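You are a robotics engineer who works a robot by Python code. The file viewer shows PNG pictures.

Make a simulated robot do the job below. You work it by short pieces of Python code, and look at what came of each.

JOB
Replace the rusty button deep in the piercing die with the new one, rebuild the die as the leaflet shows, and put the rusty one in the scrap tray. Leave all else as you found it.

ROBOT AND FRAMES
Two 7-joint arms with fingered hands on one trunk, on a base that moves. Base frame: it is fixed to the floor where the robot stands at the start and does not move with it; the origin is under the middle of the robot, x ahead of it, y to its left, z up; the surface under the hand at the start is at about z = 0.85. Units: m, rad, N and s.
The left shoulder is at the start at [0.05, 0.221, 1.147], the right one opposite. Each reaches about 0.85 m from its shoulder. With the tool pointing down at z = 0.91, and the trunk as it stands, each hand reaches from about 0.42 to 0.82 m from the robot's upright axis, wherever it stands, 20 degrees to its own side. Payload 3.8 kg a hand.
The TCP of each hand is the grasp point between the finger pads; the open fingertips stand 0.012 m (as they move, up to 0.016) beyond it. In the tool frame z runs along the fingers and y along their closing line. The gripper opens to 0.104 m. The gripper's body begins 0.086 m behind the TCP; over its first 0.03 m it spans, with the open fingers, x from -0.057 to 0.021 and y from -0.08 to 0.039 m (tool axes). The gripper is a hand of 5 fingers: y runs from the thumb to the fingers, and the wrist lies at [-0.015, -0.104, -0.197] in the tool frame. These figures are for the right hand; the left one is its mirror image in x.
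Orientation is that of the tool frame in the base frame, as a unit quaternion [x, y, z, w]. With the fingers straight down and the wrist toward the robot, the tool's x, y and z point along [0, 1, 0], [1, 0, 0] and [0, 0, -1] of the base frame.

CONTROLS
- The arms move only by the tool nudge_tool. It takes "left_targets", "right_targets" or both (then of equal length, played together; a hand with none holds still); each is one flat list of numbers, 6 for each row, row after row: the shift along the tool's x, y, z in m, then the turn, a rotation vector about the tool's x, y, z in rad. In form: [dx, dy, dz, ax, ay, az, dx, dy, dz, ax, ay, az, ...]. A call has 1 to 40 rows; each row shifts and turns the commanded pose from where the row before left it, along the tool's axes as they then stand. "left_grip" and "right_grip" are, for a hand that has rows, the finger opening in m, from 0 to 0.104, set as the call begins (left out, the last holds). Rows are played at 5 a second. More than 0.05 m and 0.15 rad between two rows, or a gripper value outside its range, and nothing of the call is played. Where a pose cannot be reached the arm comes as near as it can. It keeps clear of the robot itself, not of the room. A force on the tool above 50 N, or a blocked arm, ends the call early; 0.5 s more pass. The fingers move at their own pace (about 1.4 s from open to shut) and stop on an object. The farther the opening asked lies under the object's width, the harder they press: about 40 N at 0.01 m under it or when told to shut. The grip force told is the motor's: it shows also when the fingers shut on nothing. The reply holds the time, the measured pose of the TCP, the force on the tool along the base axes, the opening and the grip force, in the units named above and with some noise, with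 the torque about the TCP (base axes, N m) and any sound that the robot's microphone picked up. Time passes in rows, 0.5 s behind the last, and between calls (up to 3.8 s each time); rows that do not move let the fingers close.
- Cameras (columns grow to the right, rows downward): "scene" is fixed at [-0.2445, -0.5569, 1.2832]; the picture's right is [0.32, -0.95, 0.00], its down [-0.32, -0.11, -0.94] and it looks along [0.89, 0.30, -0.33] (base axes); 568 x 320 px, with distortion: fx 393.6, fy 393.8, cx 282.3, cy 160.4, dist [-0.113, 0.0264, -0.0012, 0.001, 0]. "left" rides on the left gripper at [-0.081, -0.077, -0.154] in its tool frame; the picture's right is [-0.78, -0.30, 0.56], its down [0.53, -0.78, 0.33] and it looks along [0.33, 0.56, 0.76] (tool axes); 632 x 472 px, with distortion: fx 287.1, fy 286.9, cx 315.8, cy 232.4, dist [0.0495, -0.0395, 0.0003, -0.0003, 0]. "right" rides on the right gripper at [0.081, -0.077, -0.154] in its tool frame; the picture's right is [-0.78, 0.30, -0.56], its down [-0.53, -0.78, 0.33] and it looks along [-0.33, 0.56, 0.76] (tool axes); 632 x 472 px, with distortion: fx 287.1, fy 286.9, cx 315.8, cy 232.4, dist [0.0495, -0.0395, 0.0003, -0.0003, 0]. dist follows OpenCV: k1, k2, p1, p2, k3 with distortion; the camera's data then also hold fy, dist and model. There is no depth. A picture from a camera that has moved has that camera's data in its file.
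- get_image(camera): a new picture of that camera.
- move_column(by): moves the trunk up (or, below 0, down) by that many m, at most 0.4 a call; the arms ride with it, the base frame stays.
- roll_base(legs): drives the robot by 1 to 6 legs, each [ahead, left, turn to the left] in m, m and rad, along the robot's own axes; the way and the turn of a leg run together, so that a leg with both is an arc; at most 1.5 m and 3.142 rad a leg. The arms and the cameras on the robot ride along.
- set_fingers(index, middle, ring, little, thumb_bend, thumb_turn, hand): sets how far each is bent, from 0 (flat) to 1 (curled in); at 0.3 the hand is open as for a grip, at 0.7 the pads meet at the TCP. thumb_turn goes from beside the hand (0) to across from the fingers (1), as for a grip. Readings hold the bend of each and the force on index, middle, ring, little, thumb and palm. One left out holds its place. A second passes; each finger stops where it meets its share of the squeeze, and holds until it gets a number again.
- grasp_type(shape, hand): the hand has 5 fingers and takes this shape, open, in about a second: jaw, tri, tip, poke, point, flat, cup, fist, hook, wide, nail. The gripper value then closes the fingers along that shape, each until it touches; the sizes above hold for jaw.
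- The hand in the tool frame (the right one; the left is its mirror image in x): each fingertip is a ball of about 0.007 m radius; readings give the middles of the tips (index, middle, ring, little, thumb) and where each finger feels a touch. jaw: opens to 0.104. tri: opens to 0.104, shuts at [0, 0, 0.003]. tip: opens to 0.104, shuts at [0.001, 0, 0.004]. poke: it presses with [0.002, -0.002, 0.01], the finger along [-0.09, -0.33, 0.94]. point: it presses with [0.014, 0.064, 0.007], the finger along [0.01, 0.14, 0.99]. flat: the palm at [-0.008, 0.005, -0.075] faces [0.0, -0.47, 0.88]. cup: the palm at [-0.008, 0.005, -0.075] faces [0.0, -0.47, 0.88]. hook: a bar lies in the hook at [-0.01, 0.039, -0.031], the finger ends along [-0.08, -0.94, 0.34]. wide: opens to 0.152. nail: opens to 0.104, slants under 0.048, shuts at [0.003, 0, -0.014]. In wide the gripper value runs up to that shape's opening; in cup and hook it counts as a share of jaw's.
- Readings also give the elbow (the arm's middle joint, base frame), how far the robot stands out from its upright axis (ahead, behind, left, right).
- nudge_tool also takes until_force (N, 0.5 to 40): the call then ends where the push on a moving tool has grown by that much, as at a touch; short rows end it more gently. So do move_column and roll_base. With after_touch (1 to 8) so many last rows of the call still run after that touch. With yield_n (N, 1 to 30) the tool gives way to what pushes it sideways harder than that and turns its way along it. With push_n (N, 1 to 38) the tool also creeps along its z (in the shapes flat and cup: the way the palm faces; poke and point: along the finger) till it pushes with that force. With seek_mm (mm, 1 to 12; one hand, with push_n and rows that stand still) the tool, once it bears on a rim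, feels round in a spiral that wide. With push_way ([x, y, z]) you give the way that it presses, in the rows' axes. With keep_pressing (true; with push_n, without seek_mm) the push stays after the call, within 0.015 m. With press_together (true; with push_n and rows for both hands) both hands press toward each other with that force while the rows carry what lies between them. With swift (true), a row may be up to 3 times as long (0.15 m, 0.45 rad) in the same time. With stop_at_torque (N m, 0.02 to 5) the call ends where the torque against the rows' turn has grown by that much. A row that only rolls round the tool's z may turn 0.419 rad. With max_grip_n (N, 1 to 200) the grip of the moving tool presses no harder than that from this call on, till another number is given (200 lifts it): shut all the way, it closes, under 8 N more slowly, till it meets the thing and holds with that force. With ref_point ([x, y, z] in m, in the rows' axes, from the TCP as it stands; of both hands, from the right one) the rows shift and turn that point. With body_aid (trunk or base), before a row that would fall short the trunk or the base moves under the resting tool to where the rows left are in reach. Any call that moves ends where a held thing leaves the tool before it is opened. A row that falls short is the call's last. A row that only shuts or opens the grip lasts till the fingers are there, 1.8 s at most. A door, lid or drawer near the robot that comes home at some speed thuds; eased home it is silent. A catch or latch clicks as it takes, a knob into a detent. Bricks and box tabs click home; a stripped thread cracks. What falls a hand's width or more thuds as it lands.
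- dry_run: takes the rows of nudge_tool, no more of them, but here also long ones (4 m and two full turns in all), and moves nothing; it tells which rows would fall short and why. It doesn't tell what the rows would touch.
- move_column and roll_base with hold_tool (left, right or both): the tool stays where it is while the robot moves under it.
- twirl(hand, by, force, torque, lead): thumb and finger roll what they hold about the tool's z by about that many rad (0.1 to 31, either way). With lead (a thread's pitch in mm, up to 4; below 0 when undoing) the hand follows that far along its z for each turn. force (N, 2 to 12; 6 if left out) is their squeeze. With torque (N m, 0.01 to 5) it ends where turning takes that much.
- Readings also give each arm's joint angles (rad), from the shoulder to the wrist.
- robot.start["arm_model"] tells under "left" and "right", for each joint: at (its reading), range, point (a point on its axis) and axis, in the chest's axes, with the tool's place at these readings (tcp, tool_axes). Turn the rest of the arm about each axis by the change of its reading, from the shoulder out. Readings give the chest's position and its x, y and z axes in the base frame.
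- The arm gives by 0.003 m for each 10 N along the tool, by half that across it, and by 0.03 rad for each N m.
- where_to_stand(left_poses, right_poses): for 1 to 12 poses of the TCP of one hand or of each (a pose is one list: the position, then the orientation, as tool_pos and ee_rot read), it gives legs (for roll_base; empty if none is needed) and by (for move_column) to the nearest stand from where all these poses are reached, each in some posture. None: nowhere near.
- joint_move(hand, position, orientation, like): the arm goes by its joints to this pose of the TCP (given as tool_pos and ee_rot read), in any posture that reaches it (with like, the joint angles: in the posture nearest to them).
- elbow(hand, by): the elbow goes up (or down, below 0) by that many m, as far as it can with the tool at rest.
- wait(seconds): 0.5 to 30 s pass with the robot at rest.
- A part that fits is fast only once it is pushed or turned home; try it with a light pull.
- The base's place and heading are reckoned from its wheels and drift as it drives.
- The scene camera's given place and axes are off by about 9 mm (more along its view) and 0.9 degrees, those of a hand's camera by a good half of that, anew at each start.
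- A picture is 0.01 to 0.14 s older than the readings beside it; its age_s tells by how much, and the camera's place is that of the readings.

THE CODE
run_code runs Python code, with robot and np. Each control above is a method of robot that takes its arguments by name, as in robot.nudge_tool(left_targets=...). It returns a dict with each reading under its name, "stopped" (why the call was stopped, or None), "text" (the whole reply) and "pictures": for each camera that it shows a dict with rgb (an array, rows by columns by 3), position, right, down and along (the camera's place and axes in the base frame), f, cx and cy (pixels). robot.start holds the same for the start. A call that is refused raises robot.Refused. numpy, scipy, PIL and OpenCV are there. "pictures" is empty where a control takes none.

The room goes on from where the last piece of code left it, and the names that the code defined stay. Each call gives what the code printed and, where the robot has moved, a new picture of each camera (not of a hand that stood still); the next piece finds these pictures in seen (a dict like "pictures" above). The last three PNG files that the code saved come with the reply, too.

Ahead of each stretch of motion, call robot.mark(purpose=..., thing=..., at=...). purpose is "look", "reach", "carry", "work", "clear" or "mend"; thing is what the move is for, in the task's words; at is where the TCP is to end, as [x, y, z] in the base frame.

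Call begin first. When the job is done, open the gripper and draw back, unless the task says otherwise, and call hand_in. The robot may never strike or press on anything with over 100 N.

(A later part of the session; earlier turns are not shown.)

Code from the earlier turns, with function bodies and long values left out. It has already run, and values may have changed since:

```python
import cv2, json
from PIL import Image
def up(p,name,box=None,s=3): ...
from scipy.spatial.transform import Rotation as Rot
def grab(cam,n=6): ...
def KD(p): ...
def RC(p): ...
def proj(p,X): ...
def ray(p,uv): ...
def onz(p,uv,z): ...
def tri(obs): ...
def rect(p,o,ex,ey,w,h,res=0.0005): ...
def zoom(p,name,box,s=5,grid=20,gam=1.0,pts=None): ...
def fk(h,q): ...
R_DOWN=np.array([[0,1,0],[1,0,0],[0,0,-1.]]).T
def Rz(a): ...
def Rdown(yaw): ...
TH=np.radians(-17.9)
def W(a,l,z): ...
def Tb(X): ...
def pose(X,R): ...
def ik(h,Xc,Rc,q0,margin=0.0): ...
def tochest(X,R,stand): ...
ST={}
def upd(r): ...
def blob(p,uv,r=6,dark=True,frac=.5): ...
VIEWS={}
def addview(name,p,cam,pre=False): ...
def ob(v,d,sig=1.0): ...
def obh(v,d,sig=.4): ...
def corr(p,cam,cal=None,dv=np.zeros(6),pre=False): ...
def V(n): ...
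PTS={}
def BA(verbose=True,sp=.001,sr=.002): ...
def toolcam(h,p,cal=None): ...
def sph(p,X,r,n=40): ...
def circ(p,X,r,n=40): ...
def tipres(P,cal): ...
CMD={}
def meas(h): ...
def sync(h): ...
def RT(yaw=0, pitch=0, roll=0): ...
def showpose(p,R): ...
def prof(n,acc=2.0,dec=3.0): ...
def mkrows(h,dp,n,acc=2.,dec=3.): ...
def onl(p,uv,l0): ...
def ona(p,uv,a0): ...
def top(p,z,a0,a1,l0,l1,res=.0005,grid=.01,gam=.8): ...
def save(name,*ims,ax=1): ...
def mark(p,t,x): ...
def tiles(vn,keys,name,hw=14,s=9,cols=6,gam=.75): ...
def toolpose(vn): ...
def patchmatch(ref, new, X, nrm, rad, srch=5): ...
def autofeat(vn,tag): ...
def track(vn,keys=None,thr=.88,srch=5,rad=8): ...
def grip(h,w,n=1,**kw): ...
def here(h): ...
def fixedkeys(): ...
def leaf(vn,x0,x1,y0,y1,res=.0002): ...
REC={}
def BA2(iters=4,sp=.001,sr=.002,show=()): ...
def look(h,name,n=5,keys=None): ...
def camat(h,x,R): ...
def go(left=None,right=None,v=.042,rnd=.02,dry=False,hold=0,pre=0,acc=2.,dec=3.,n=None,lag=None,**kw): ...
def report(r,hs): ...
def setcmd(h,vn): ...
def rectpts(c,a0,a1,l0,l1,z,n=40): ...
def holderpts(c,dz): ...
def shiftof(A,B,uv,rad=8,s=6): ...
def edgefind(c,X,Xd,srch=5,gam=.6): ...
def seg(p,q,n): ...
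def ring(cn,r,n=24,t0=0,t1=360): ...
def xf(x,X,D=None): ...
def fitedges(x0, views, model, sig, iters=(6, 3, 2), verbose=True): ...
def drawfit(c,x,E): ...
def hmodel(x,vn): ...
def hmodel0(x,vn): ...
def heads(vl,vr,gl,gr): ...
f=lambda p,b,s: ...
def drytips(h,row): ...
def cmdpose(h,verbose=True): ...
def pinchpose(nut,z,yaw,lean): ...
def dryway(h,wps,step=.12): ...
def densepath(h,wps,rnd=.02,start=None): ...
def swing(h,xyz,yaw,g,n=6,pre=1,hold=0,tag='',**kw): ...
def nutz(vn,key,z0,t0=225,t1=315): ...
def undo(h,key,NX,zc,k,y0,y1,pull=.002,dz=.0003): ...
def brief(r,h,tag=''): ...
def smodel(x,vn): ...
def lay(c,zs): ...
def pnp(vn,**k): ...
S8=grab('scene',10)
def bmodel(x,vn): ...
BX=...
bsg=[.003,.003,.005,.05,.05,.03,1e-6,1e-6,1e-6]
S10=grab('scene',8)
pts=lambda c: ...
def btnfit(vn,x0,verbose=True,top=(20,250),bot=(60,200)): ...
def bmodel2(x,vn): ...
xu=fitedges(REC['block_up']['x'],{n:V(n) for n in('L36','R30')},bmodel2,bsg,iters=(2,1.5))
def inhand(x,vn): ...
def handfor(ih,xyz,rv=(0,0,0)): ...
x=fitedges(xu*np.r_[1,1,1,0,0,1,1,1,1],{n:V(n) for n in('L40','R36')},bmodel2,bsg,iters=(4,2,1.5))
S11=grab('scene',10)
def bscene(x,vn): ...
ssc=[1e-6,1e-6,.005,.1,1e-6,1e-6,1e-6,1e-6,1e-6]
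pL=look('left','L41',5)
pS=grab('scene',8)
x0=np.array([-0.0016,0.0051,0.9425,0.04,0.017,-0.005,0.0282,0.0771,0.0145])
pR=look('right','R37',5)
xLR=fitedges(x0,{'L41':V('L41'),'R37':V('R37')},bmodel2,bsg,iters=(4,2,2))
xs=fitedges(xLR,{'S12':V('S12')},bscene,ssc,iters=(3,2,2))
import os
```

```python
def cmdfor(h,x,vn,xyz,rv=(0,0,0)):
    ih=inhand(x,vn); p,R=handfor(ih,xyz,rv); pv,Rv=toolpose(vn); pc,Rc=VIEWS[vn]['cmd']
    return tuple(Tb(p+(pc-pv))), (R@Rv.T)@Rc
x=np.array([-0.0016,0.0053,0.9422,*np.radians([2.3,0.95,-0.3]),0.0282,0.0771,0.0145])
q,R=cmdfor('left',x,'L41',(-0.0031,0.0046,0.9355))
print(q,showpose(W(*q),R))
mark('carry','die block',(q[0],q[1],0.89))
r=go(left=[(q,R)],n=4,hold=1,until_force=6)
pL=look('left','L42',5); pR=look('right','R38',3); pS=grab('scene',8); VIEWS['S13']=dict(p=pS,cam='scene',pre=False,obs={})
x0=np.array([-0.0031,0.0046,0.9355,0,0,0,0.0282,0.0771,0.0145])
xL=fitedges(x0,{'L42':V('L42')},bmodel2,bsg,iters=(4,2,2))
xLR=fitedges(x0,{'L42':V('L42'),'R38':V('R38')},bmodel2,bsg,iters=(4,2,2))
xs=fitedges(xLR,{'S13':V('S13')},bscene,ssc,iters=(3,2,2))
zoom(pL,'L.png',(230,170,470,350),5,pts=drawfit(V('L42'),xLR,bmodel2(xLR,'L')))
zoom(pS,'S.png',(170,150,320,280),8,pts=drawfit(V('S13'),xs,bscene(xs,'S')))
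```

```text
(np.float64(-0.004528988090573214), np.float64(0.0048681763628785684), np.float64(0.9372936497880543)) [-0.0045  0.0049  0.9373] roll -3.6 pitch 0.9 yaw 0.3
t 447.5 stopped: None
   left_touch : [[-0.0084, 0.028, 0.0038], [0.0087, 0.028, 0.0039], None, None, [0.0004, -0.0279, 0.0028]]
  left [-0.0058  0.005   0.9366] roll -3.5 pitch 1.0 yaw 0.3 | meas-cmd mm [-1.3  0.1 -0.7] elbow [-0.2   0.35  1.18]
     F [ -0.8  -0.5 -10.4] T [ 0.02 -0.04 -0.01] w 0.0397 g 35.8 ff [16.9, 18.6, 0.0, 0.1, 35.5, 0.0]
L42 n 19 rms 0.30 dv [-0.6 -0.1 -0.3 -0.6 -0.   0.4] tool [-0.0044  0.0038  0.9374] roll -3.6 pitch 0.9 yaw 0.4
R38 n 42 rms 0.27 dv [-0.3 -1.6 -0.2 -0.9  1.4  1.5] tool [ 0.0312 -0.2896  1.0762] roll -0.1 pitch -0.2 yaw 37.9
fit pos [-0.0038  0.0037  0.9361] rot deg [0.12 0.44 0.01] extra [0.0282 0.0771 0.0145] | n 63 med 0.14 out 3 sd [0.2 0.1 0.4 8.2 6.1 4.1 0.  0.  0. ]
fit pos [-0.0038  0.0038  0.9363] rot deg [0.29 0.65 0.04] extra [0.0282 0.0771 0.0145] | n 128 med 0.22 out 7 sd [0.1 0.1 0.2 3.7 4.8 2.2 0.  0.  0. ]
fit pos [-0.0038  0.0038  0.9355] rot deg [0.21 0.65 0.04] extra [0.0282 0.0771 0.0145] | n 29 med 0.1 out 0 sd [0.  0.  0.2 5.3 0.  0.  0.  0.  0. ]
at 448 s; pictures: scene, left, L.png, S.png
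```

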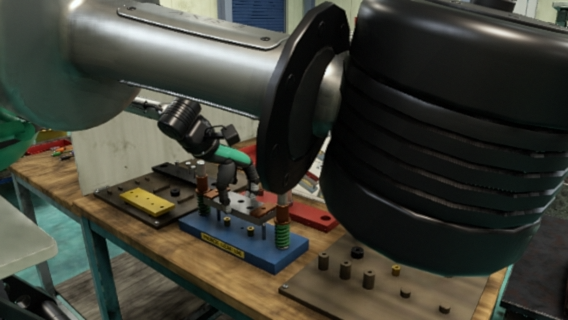

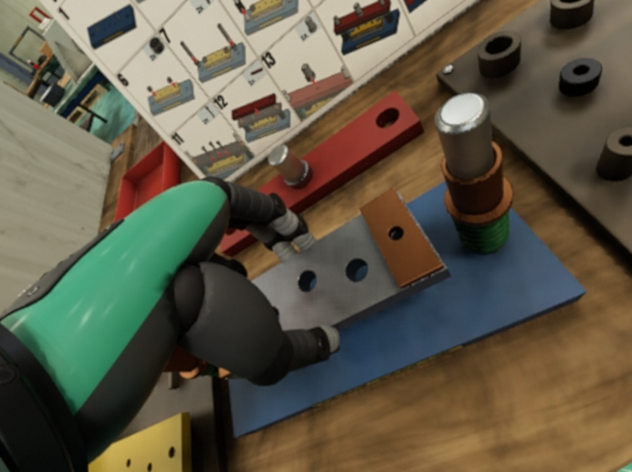

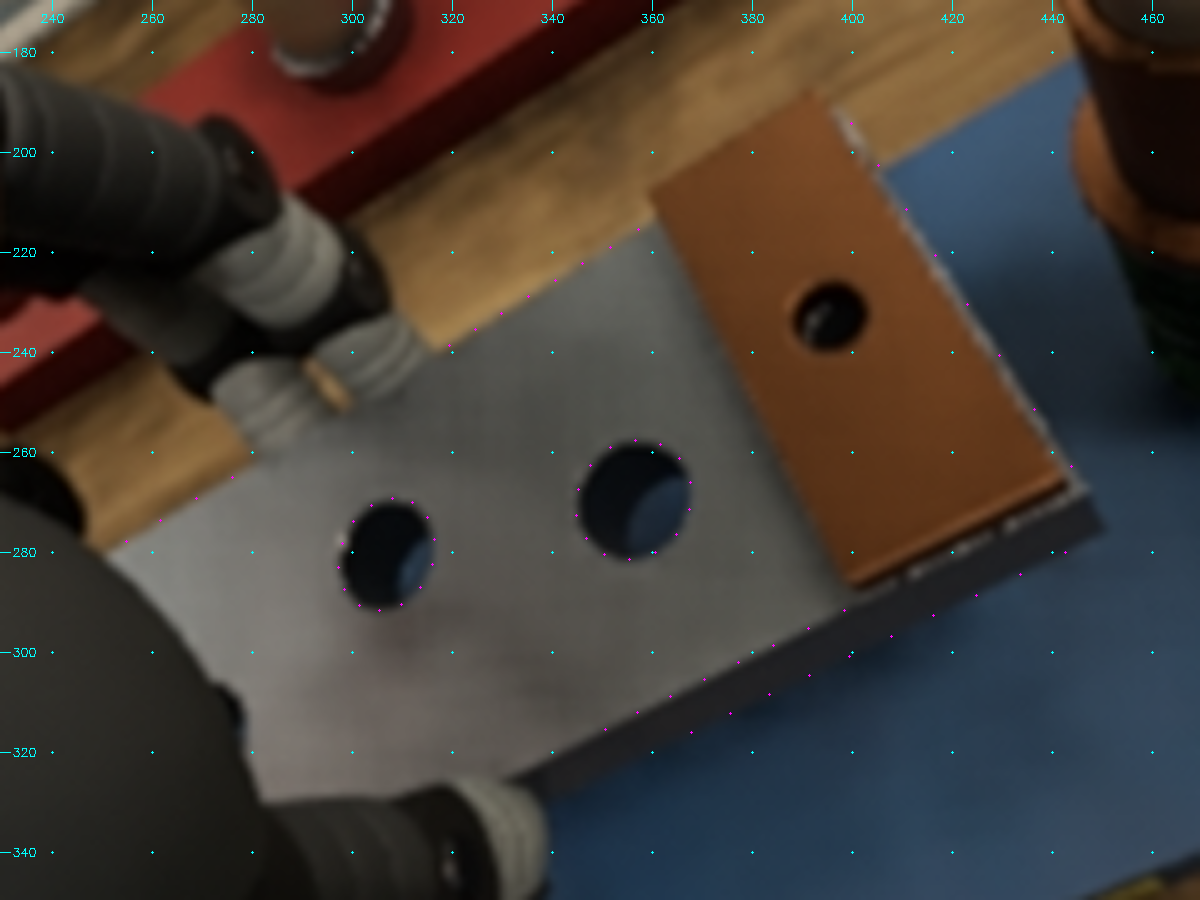

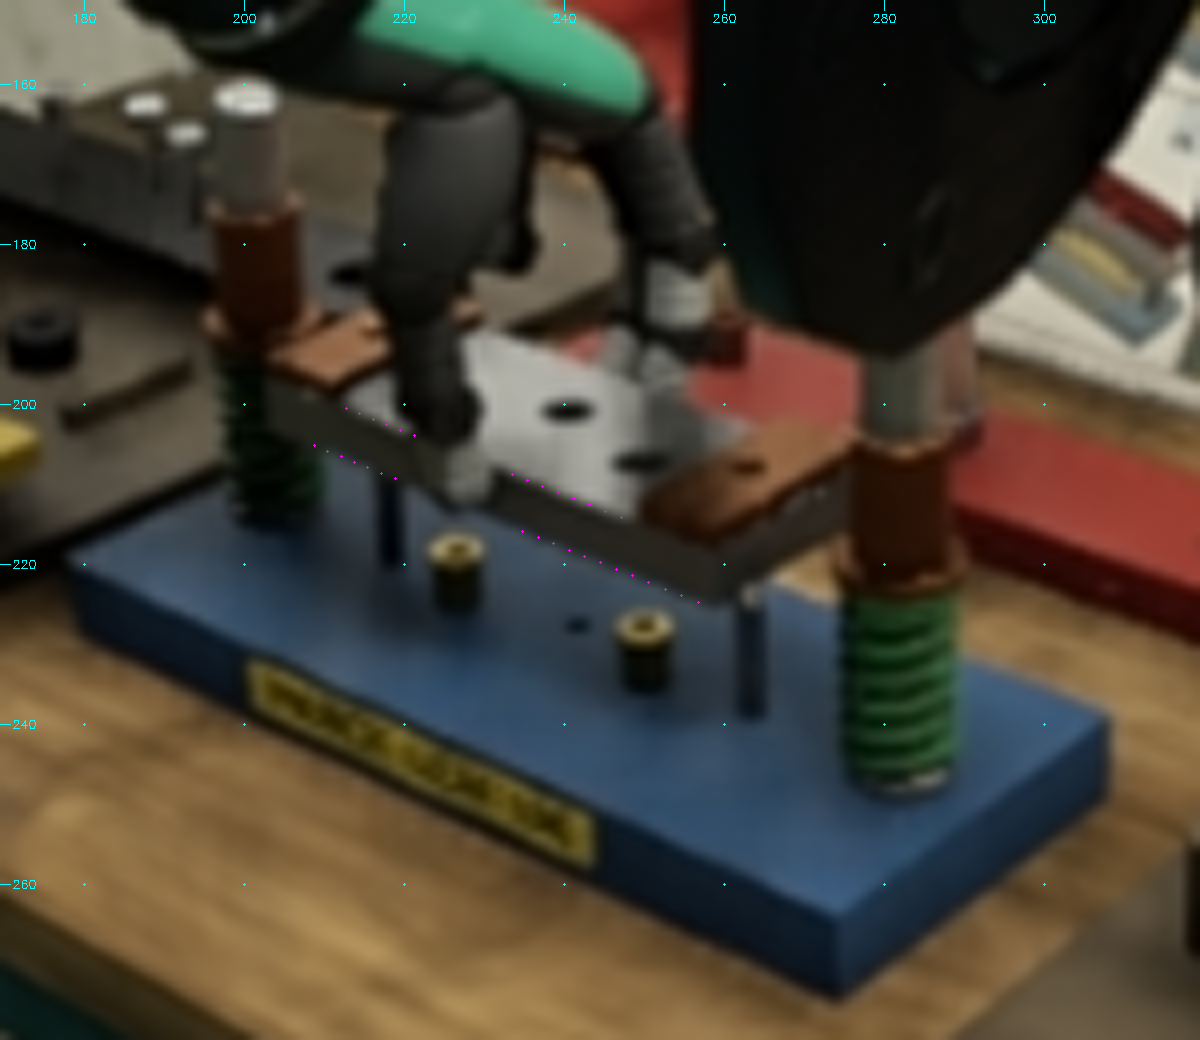

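```python
x=np.array([-0.0038,0.0038,0.936,*np.radians([0.2,0.5,0.0]),0.0282,0.0771,0.0145])
q1,R=cmdfor('left',x,'L42',(-0.0031,0.0046,0.9335))
q2=(q1[0],q1[1],q1[2]-0.024)
print(q1,q2)
r=go(left=[(q1,R),(q2,R)],v=.0035,rnd=.001,hold=1,until_force=5)
pL=look('left','L43',5); pR=look('right','R39',3); pS=grab('scene',8); VIEWS['S14']=dict(p=pS,cam='scene',pre=False,obs={})
x0=np.array([-0.0031,0.0046,Tb(toolpose('L43')[0])[2]-0.0015,0,0,0,0.0282,0.0771,0.0145])
xL=fitedges(x0,{'L43':V('L43')},bmodel2,bsg,iters=(4,2,2))
xLR=fitedges(x0,{'L43':V('L43'),'R39':V('R39')},bmodel2,bsg,iters=(4,2,2))
xs=fitedges(xLR,{'S14':V('S14')},bscene,ssc,iters=(3,2,2))
zoom(pL,'L.png',(230,170,470,350),5,pts=drawfit(V('L43'),xLR,bmodel2(xLR,'L')))
zoom(pS,'S.png',(170,150,320,280),8,pts=drawfit(V('S14'),xs,bscene(xs,'S')))
```

```text
(np.float64(-0.0038410621239455254), np.float64(0.005673005976227473), np.float64(0.9347877460332962)) (np.float64(-0.0038410621239455254), np.float64(0.005673005976227473), np.float64(0.9107877460332962))
t 450.1 stopped: None
   left_touch : [[-0.008, 0.0283, 0.0046], [0.0089, 0.028, 0.0039], None, None, [-0.0003, -0.0279, 0.0026]]
  left [-0.0037  0.0056  0.9114] roll -3.7 pitch 1.6 yaw 0.3 | meas-cmd mm [ 0.1 -0.   0.6] elbow [-0.2   0.34  1.17]
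     F [ -1.    0.3 -11. ] T [0.01 0.04 0.02] w 0.0397 g 35.9 ff [16.6, 17.9, 0.0, 0.1, 35.8, 0.1]
L43 n 17 rms 0.40 dv [-0.9  1.2  0.8 -0.5  1.1 -0.7] tool [-0.0034  0.0047  0.9115] roll -3.8 pitch 1.5 yaw 0.3
R39 n 42 rms 0.28 dv [-0.4 -1.6 -0.1 -0.8  1.7  1.5] tool [ 0.031  -0.2896  1.0762] roll -0.2 pitch -0.2 yaw 37.9
fit pos [-0.0031  0.0046  0.9103] rot deg [-1.99 -1.74 -0.4 ] extra [0.0282 0.0771 0.0145] | n 58 med 0.25 out 3 sd [0.3 0.1 0.5 9.7 8.2 6.  0.  0.  0. ]
fit pos [-0.003   0.0047  0.9103] rot deg [-0.8  -2.04  0.09] extra [0.0282 0.0771 0.0145] | n 115 med 0.38 out 4 sd [0.1 0.1 0.2 5.9 6.5 3.5 0.  0.  0. ]
fit pos [-0.003   0.0047  0.91  ] rot deg [ 0.35 -2.04  0.09] extra [0.0282 0.0771 0.0145] | n 30 med 0.2 out 0 sd [0.  0.  0.3 6.3 0.  0.  0.  0.  0. ]
at 450 s; pictures: scene, left, L.png, S.png
```

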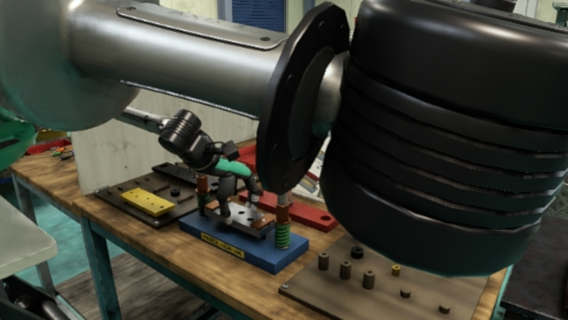

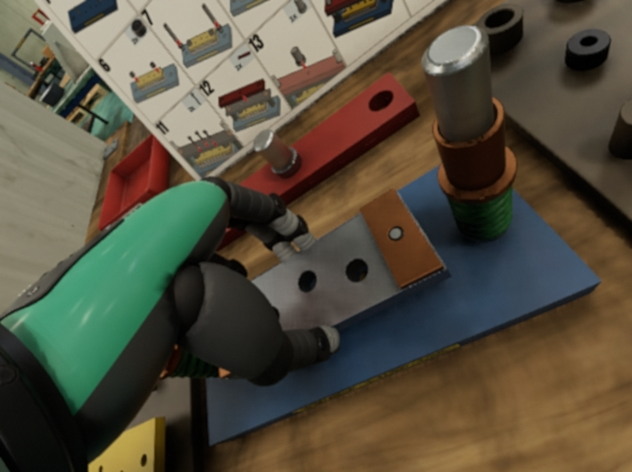

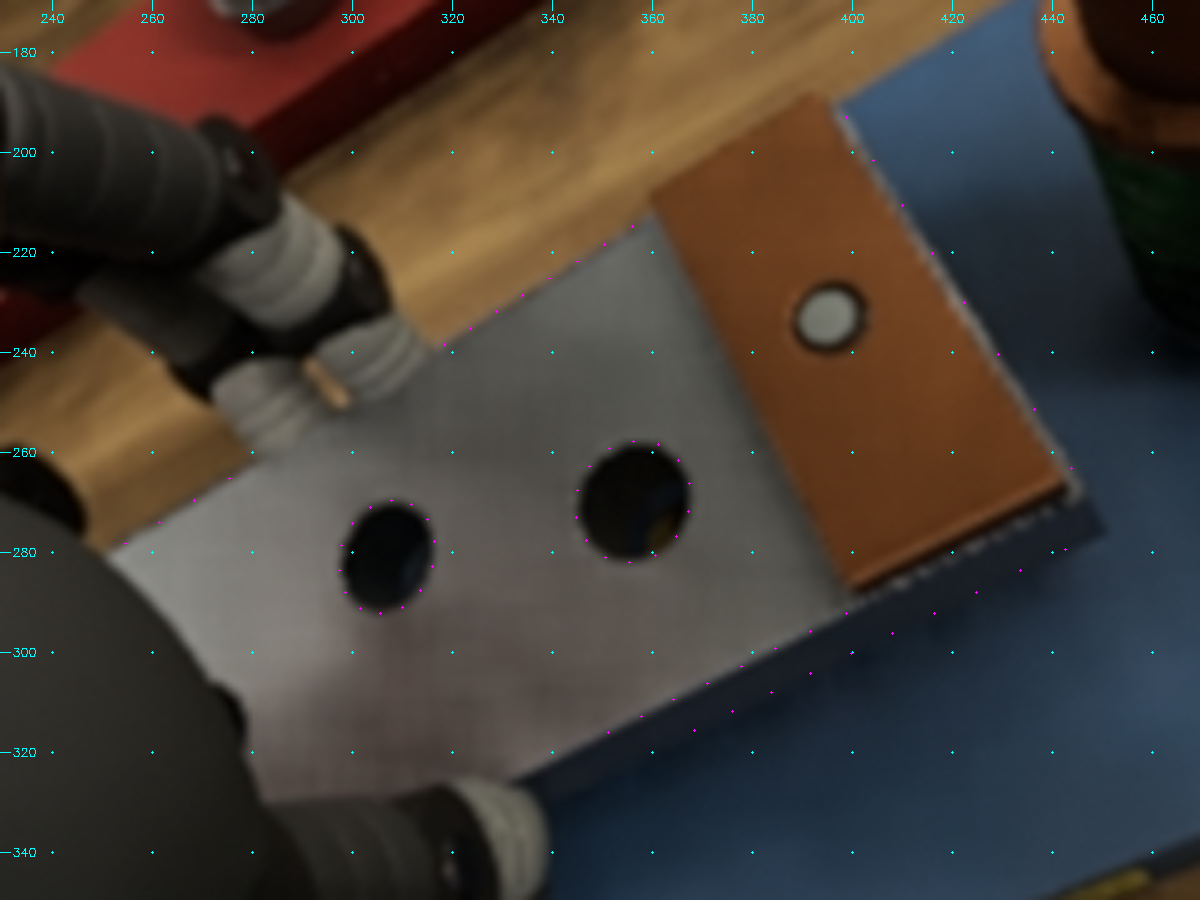

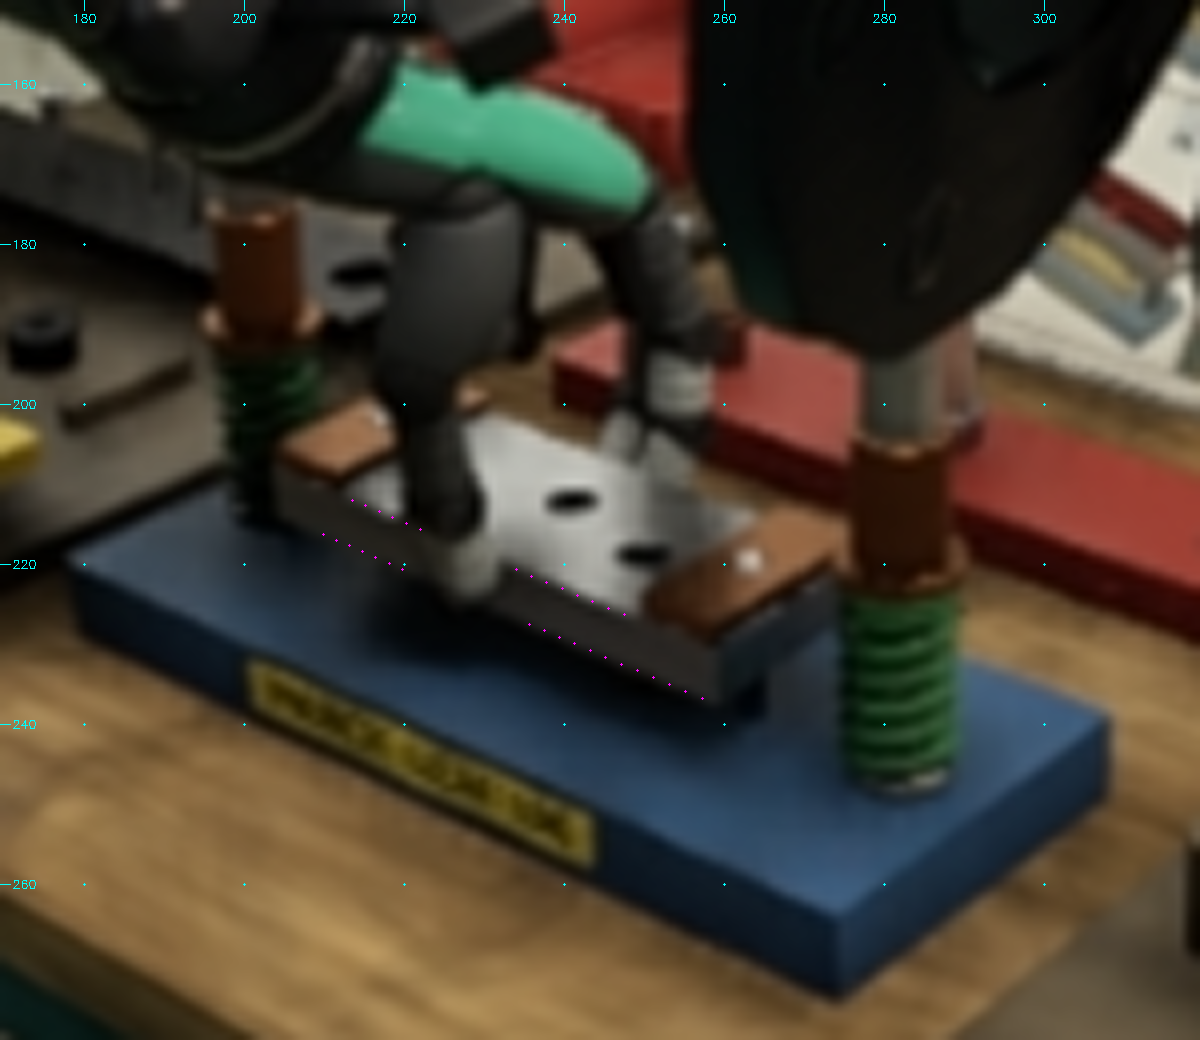

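```python
q=here('left'); print(q)
r=go(left=[((q[0],q[1],0.8885),None)],v=.003,hold=1,until_force=8)
pL=look('left','L44',5); pR=look('right','R40',3); pS=grab('scene',8); VIEWS['S15']=dict(p=pS,cam='scene',pre=False,obs={})
x0=np.array([-0.0031,0.0046,Tb(toolpose('L44')[0])[2]-0.001,0,0,0,0.0282,0.0771,0.0145])
xLR=fitedges(x0,{'L44':V('L44'),'R40':V('R40')},bmodel2,bsg,iters=(4,2,2))
xs=fitedges(xLR,{'S15':V('S15')},bscene,ssc,iters=(3,2,2))
zoom(pL,'L.png',(230,170,470,350),5,pts=drawfit(V('L44'),xLR,bmodel2(xLR,'L')))
zoom(pS,'S.png',(170,150,320,280),8)
```

```text
[-0.0038  0.0057  0.9108]
t 453.0 stopped: stopped in row 11 (left hand): the force on the tool changed by as much as was asked; the commanded pose now lies on the row's line, as far along as the tool got
   left_touch : [[-0.0093, 0.0281, 0.0036], [0.0076, 0.0281, 0.0043], None, None, [0.001, -0.0287, 0.0028]]
  left [-0.0041  0.0057  0.8911] roll -3.8 pitch 1.5 yaw 0.5 | meas-cmd mm [-0.2  0.1  2.6] elbow [-0.21  0.34  1.16]
     F [-0.3  2.6 -9.2] T [ 0.    0.05 -0.03] w 0.0392 g 35.7 ff [17.3, 18.2, 0.0, 0.0, 35.0, 0.0]
L44 n 14 rms 0.38 dv [-0.8 -0.4 -1.5  0.4 -0.8 -0.6] tool [-0.0035  0.0049  0.8914] roll -3.7 pitch 1.4 yaw 0.4
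R40 n 43 rms 0.34 dv [-0.  -1.6 -0.1 -0.7  0.9  1.6] tool [ 0.0313 -0.2893  1.0764] roll -0.1 pitch -0.2 yaw 37.9
fit pos [-0.0033  0.0044  0.8904] rot deg [-0.1  -0.09 -0.26] extra [0.0282 0.0771 0.0145] | n 129 med 0.28 out 5 sd [0.1 0.1 0.2 4.5 5.9 2.1 0.  0.  0. ]
fit pos [-0.0033  0.0044  0.8892] rot deg [-0.38 -0.09 -0.26] extra [0.0282 0.0771 0.0145] | n 33 med 0.11 out 0 sd [0.  0.  0.2 5.1 0.  0.  0.  0.  0. ]
at 453 s; pictures: scene, left, L.png, S.png
```

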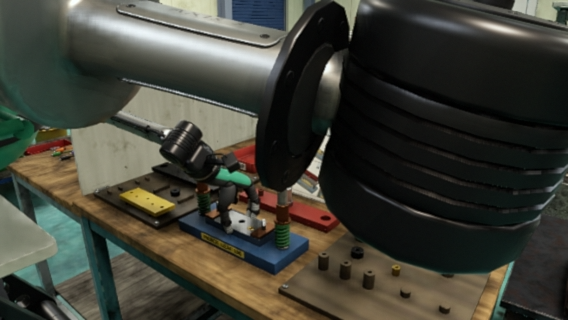

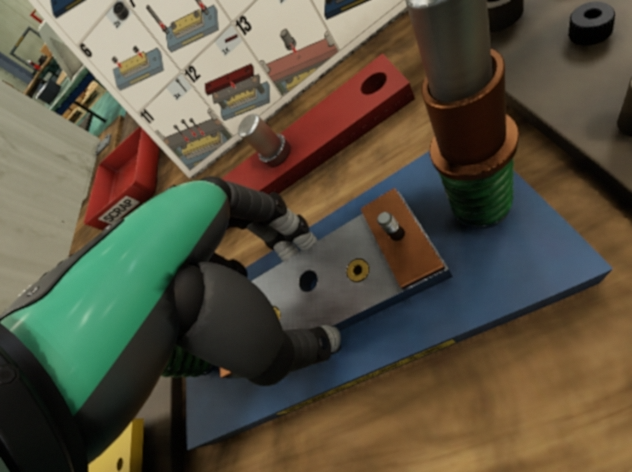

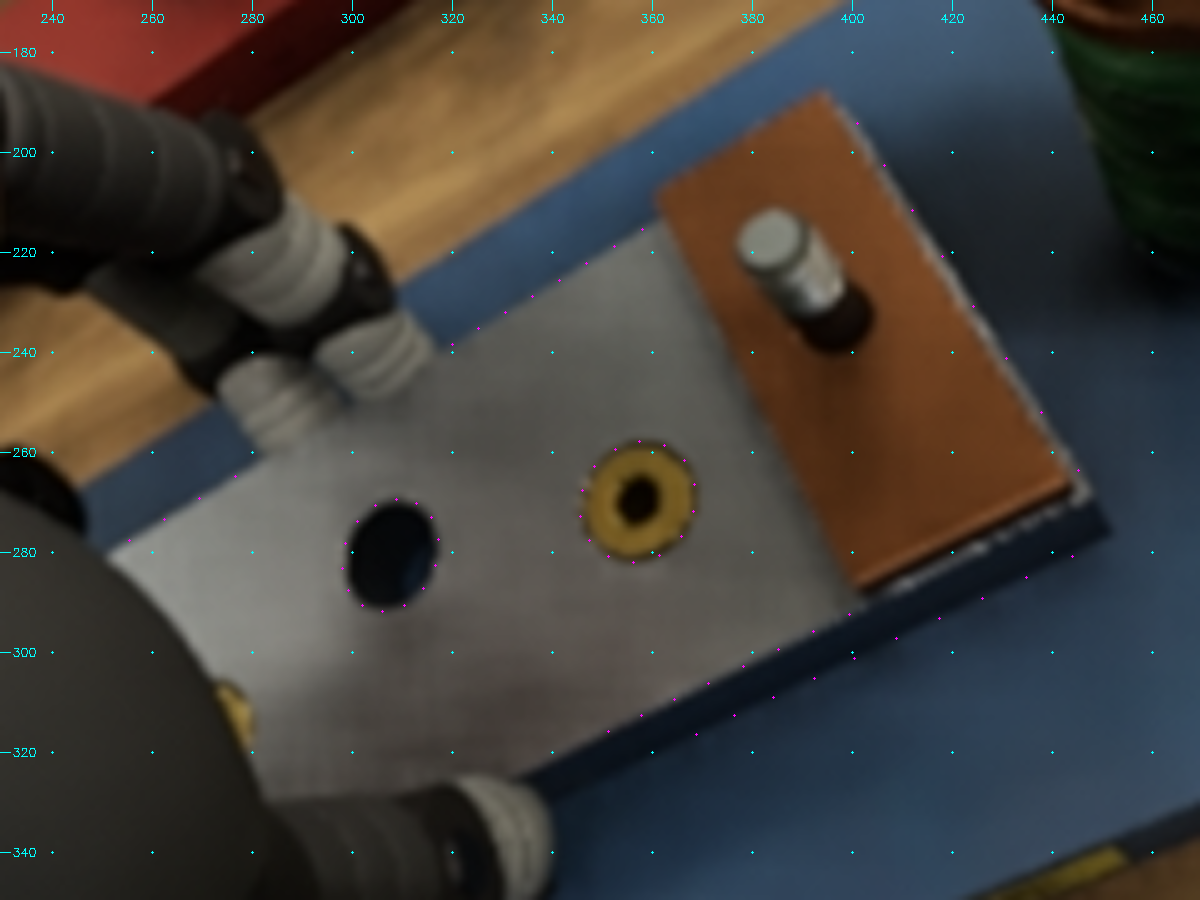

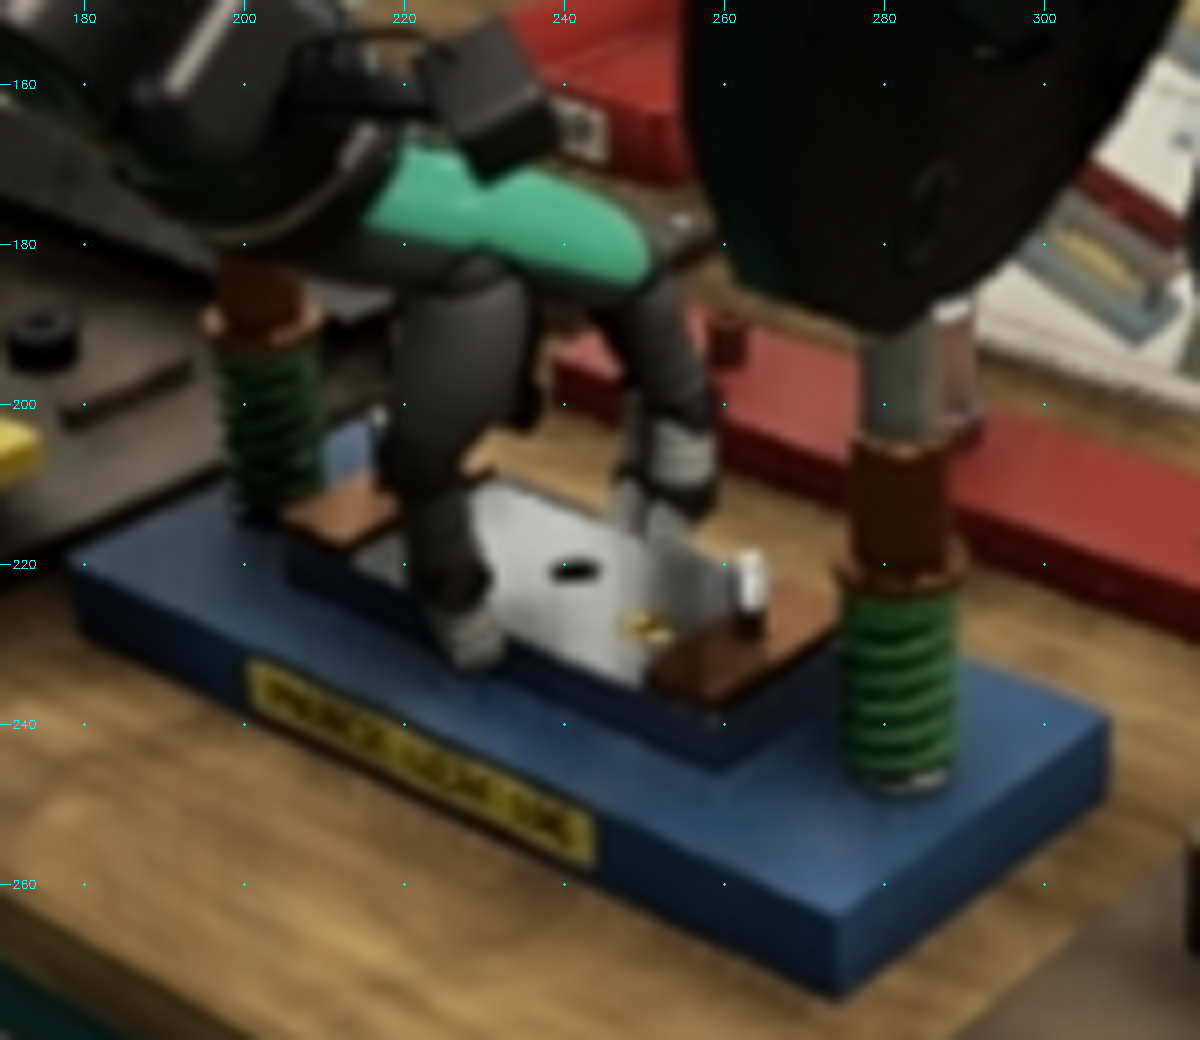

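```python
CMD['left']=cmdpose('left')
c=V('R40'); p=VIEWS['R40']['p']
zoom(p,'R.png',(140,200,350,440),5)
print(ST['right_fingertips'], ST['left_fingertips'])
print({k:np.round(Tb(v),4) for k,v in PTS.items() if Tb(v)[1]<-0.17 and Tb(v)[2]<0.9 and Tb(v)[0]<0.2})
```

```text
left cmd [-0.0033  0.0054  0.8903] roll -3.7 pitch 1.5 yaw 0.4 | meas [-0.0041  0.0057  0.8911] roll -3.8 pitch 1.5 yaw 0.5 [1.0001 1.     0.9999]
[[0.0082, 0.0202, 0.0045], [-0.0092, 0.0199, 0.0044], [-0.0249, -0.0073, -0.0554], [-0.036, -0.009, -0.0624], [-0.0009, -0.0207, 0.0034]] [[-0.0091, 0.0306, 0.0033], [0.0077, 0.0323, 0.0038], [0.0242, -0.0047, -0.0659], [0.0366, -0.0052, -0.0708], [0.0008, -0.0326, 0.0035]]
{'sock2': array([ 0.1368, -0.2696,  0.8809]), 'shs': array([ 0.117 , -0.3845,  0.8721]), 'p3': array([ 0.0019, -0.2848,  0.8907]), 'btn': array([ 0.0617, -0.309 ,  0.877 ]), 'bNL': array([-0.0839, -0.1739,  0.8636]), 'bFR': array([ 0.1675, -0.4402,  0.8636]), 'peg1': array([ 0.0163, -0.3455,  0.8731]), 'peg2': array([ 0.0163, -0.4102,  0.8729]), 'sock1': array([ 0.1364, -0.2045,  0.8808]), 'p1': array([ 0.002 , -0.195 ,  0.8913]), 'p2': array([ 0.002 , -0.2397,  0.8909]), 'bFL': array([ 0.168 , -0.1738,  0.8634])}
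at 453 s; pictures: scene, R.png
```

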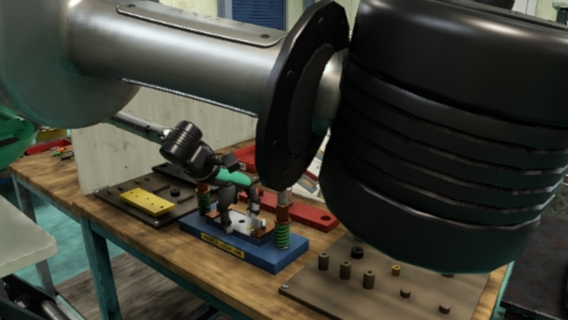

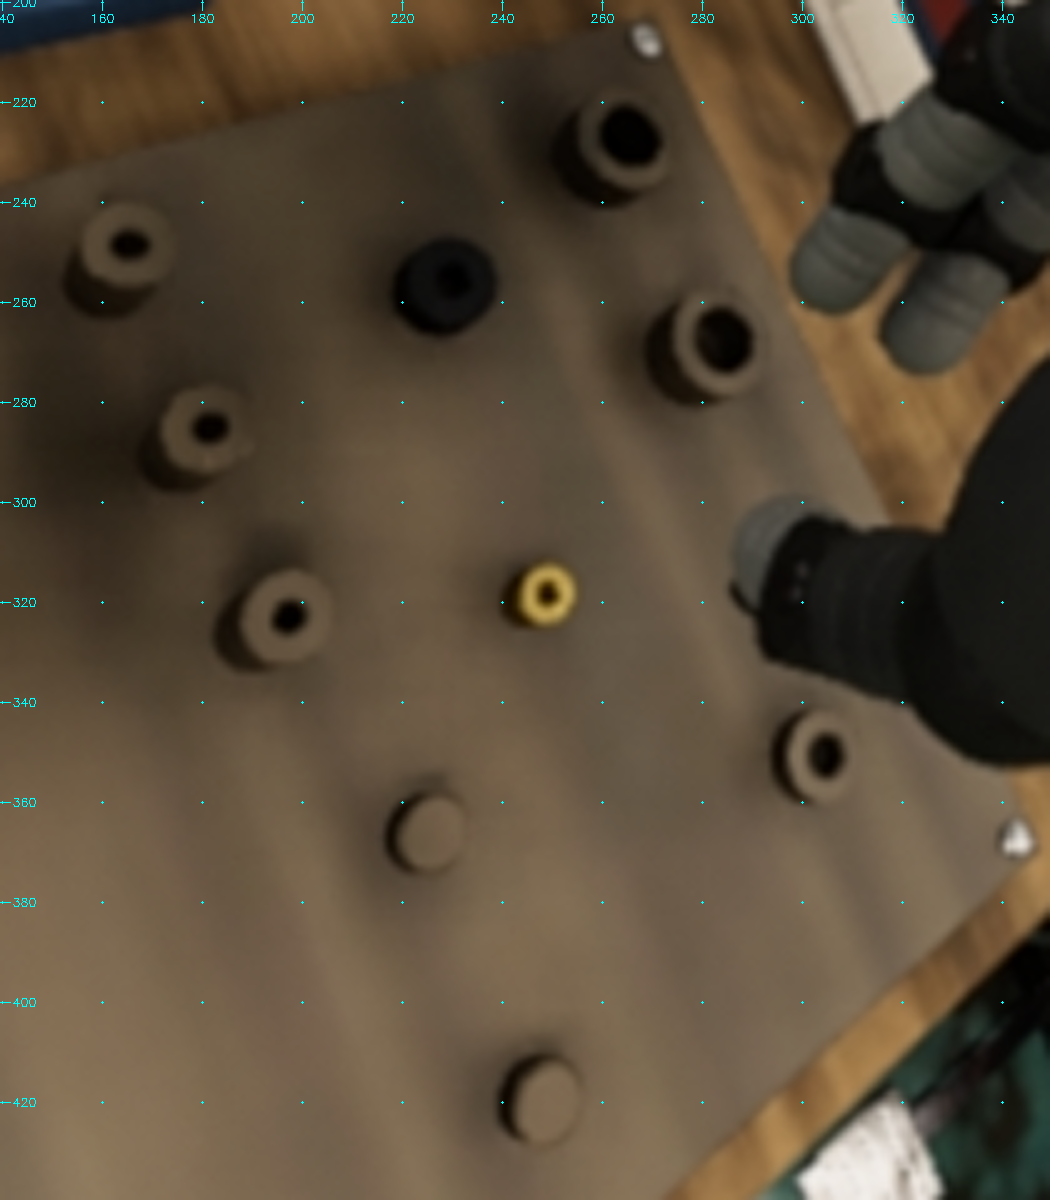

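```python
mark('clear','die block',(-0.003,0.0054,0.93))
r=go(left=[((-0.0033,0.0054,0.93),RT(0))],n=3,pre=3,left_grip=0.07)
mark('reach','new button',(0.0607,-0.3105,0.877))
LW=[((-0.0033,0.0054,1.045),RT(0)),((-0.02,0.272,1.045),RT(-25))]
RW=[((0.0607,-0.3105,0.96),RT(22)),((0.0607,-0.3105,0.905),RT(20))]
r=go(left=LW,right=RW,rnd=.03,dry=True)
```

```text
t 456.2 stopped: None
  left [-0.0029  0.0055  0.93  ] roll -0.1 pitch -0.1 yaw -0.3 | meas-cmd mm [0.4 0.1 0. ] elbow [-0.19  0.34  1.18]
     F [-0.7 -1.1  1. ] T [0.01 0.   0.  ] w 0.0731 g 0.1 ff [0.0, 0.1, 0.1, 0.0, 0.1, 0.0]
{'left': 12, 'right': 7} every row is in reach
left fingertips at the last pose, as now bent (base frame): [[0.497, -0.006, 1.041], [0.51, 0.005, 1.041], [0.484, 0.052, 1.1], [0.491, 0.061, 1.107], [0.441, 0.058, 1.041]]
right fingertips at the last pose, as now bent (base frame): [[0.39, -0.542, 0.901], [0.39, -0.56, 0.901], [0.364, -0.576, 0.961], [0.362, -0.587, 0.968], [0.349, -0.552, 0.902]]
at 456 s; pictures: scene, left
```

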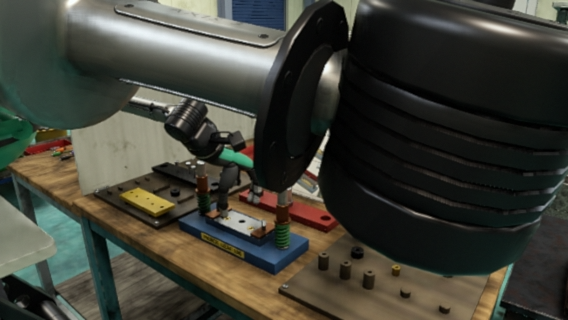

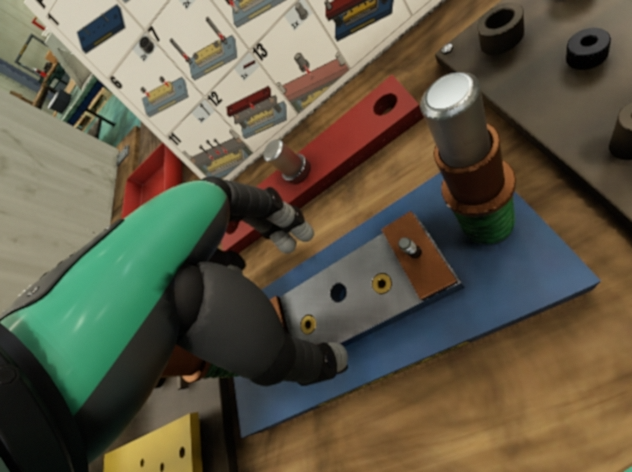

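```python
pL=look('left','L45',4)
x0=np.array([-0.0031,0.0046,0.890,0,0,0,0.0282,0.0771,0.0145])
xB=fitedges(x0,{'L45':V('L45')},bmodel2,bsg,iters=(3,2,2))
r=go(left=LW,right=RW,rnd=.03,hold=1)
pL=look('left','L46',4); pR=look('right','R41',5)
c=V('R41'); u=proj(c,W(0.0617,-0.309,0.877)[None])[0]; print(u)
zoom(pR,'R.png',(int(u[0])-70,int(u[1])-80,int(u[0])+90,int(u[1])+60),7,pts=np.vstack([circ(c,W(0.0617,-0.309,0.877),.007),circ(c,W(0.0617,-0.309,0.862),.007)]))
```

```text
L45 n 19 rms 0.11 dv [-1.2  0.5 -0.3 -0.8 -0.4  0.1] tool [-0.0027  0.0046  0.931 ] roll -0.1 pitch -0.1 yaw -0.1
fit pos [-0.003   0.0043  0.8897] rot deg [-0.32  0.42 -0.22] extra [0.0282 0.0771 0.0145] | n 64 med 0.18 out 0 sd [ 0.2  0.1  0.5 10.1  7.2  4.4  0.   0.   0. ]
t 459.8 stopped: None
  left [-0.0199  0.2716  1.0451] roll 0.3 pitch -0.0 yaw -25.1 | meas-cmd mm [ 0.1 -0.4  0.1] elbow [-0.37  0.54  1.28]
     F [-0.6 -0.3 -0.7] T [0.02 0.03 0.01] w 0.0731 g 0.0 ff [0.0, 0.1, 0.0, 0.0, 0.0, 0.0]
  right [ 0.0609 -0.3113  0.9051] roll 0.1 pitch -0.1 yaw 20.3 | meas-cmd mm [ 0.2 -0.8  0.1] elbow [-0.34 -0.43  1.19]
     F [-0.8  0.4  0.1] T [-0.03 -0.02 -0.01] w 0.0252 g 0.1 ff [0.1, 0.0, 0.0, 0.0, 0.1, 0.0]
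L46 n 21 rms 0.32 dv [-0.9  0.2  0.2  0.2  1.9  1.2] tool [-0.0195  0.2721  1.0454] roll 0.2 pitch -0.1 yaw -25.1
R41 n 13 rms 0.41 dv [-0.3 -1.4 -1.5 -4.4  0.9 -1.6] tool [ 0.0621 -0.3111  0.9069] roll -0.2 pitch -0.3 yaw 20.1
[287.3151 287.7141]
at 460 s; pictures: scene, right, left, R.png
```

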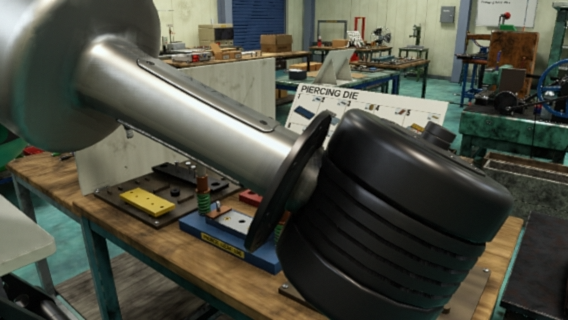

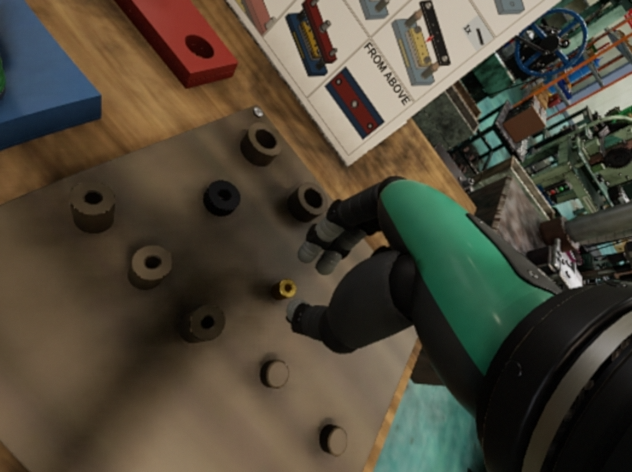

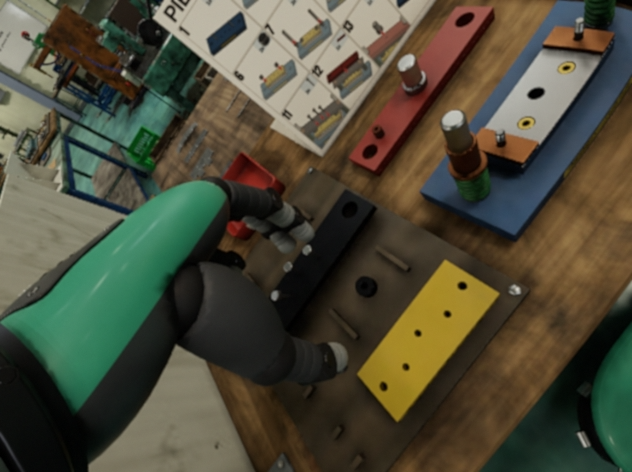

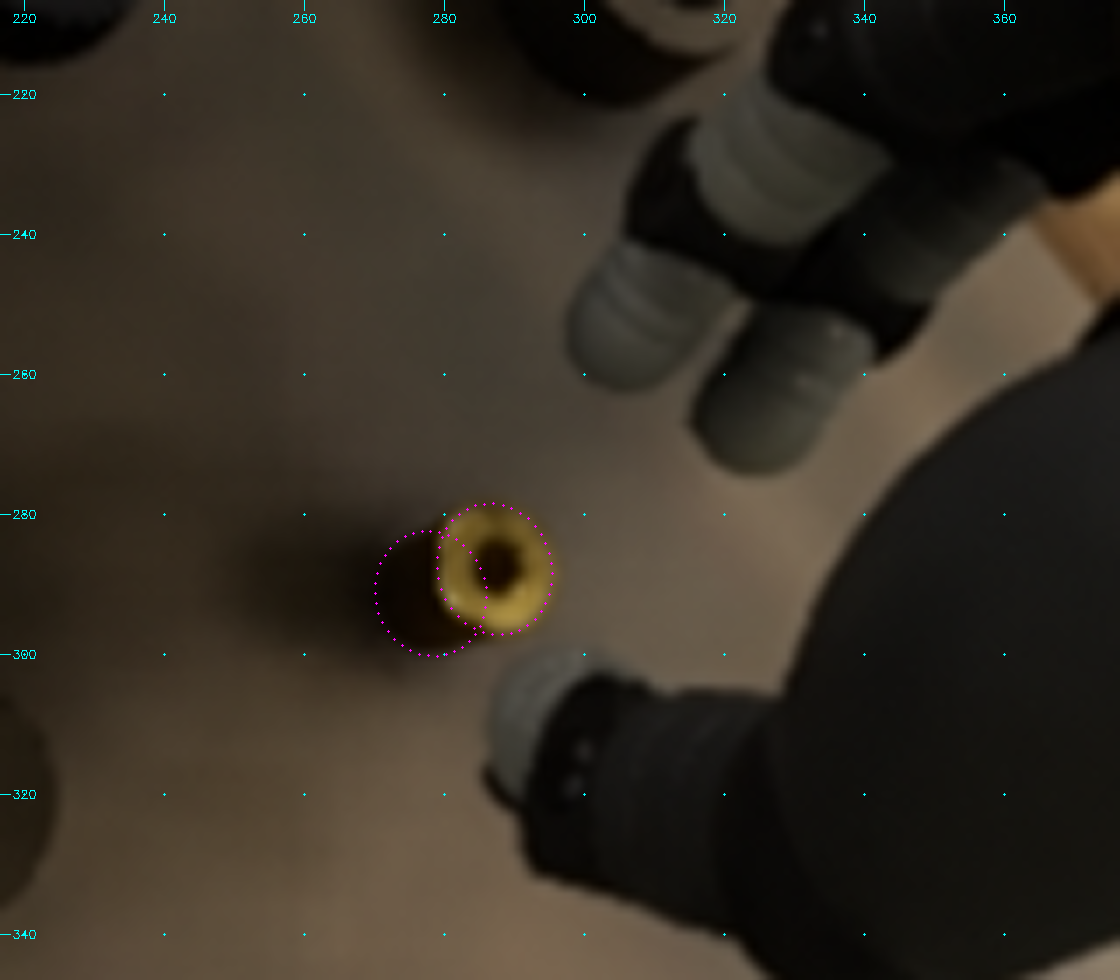

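```python
r=go(right=[((0.0589,-0.3091,0.889),RT(20)),((0.0589,-0.3091,0.8765),RT(20))],n=4,rnd=.005,hold=1)
pR=look('right','R42',5)
c=V('R42'); u=proj(c,W(0.0617,-0.309,0.877)[None])[0]; print(u)
pv,Rv=toolpose('R42'); print('button in tool',(W(0.0617,-0.309,0.877)-pv)@Rv)
zoom(pR,'R.png',(250,210,370,330),8,pts=np.vstack([circ(c,W(0.0617,-0.309,0.877),.007),circ(c,W(0.0617,-0.309,0.862),.007)]))
```

```text
t 461.1 stopped: None
  right [ 0.059  -0.3115  0.8764] roll 0.1 pitch -0.1 yaw 20.3 | meas-cmd mm [ 0.1 -2.4 -0.1] elbow [-0.34 -0.43  1.17]
     F [0.2 1.3 0.9] T [-0.01 -0.03  0.02] w 0.0252 g 0.0 ff [0.0, 0.1, 0.0, 0.1, 0.1, 0.0]
R42 n 10 rms 0.50 dv [ 0.4 -1.  -1.4 -3.6  1.  -1.9] tool [ 0.0597 -0.3093  0.8779] roll -0.2 pitch -0.3 yaw 20.1
[311.6246 279.4734]
button in tool [-0.0004  0.002   0.0009]
at 461 s; pictures: scene, right, R.png
```

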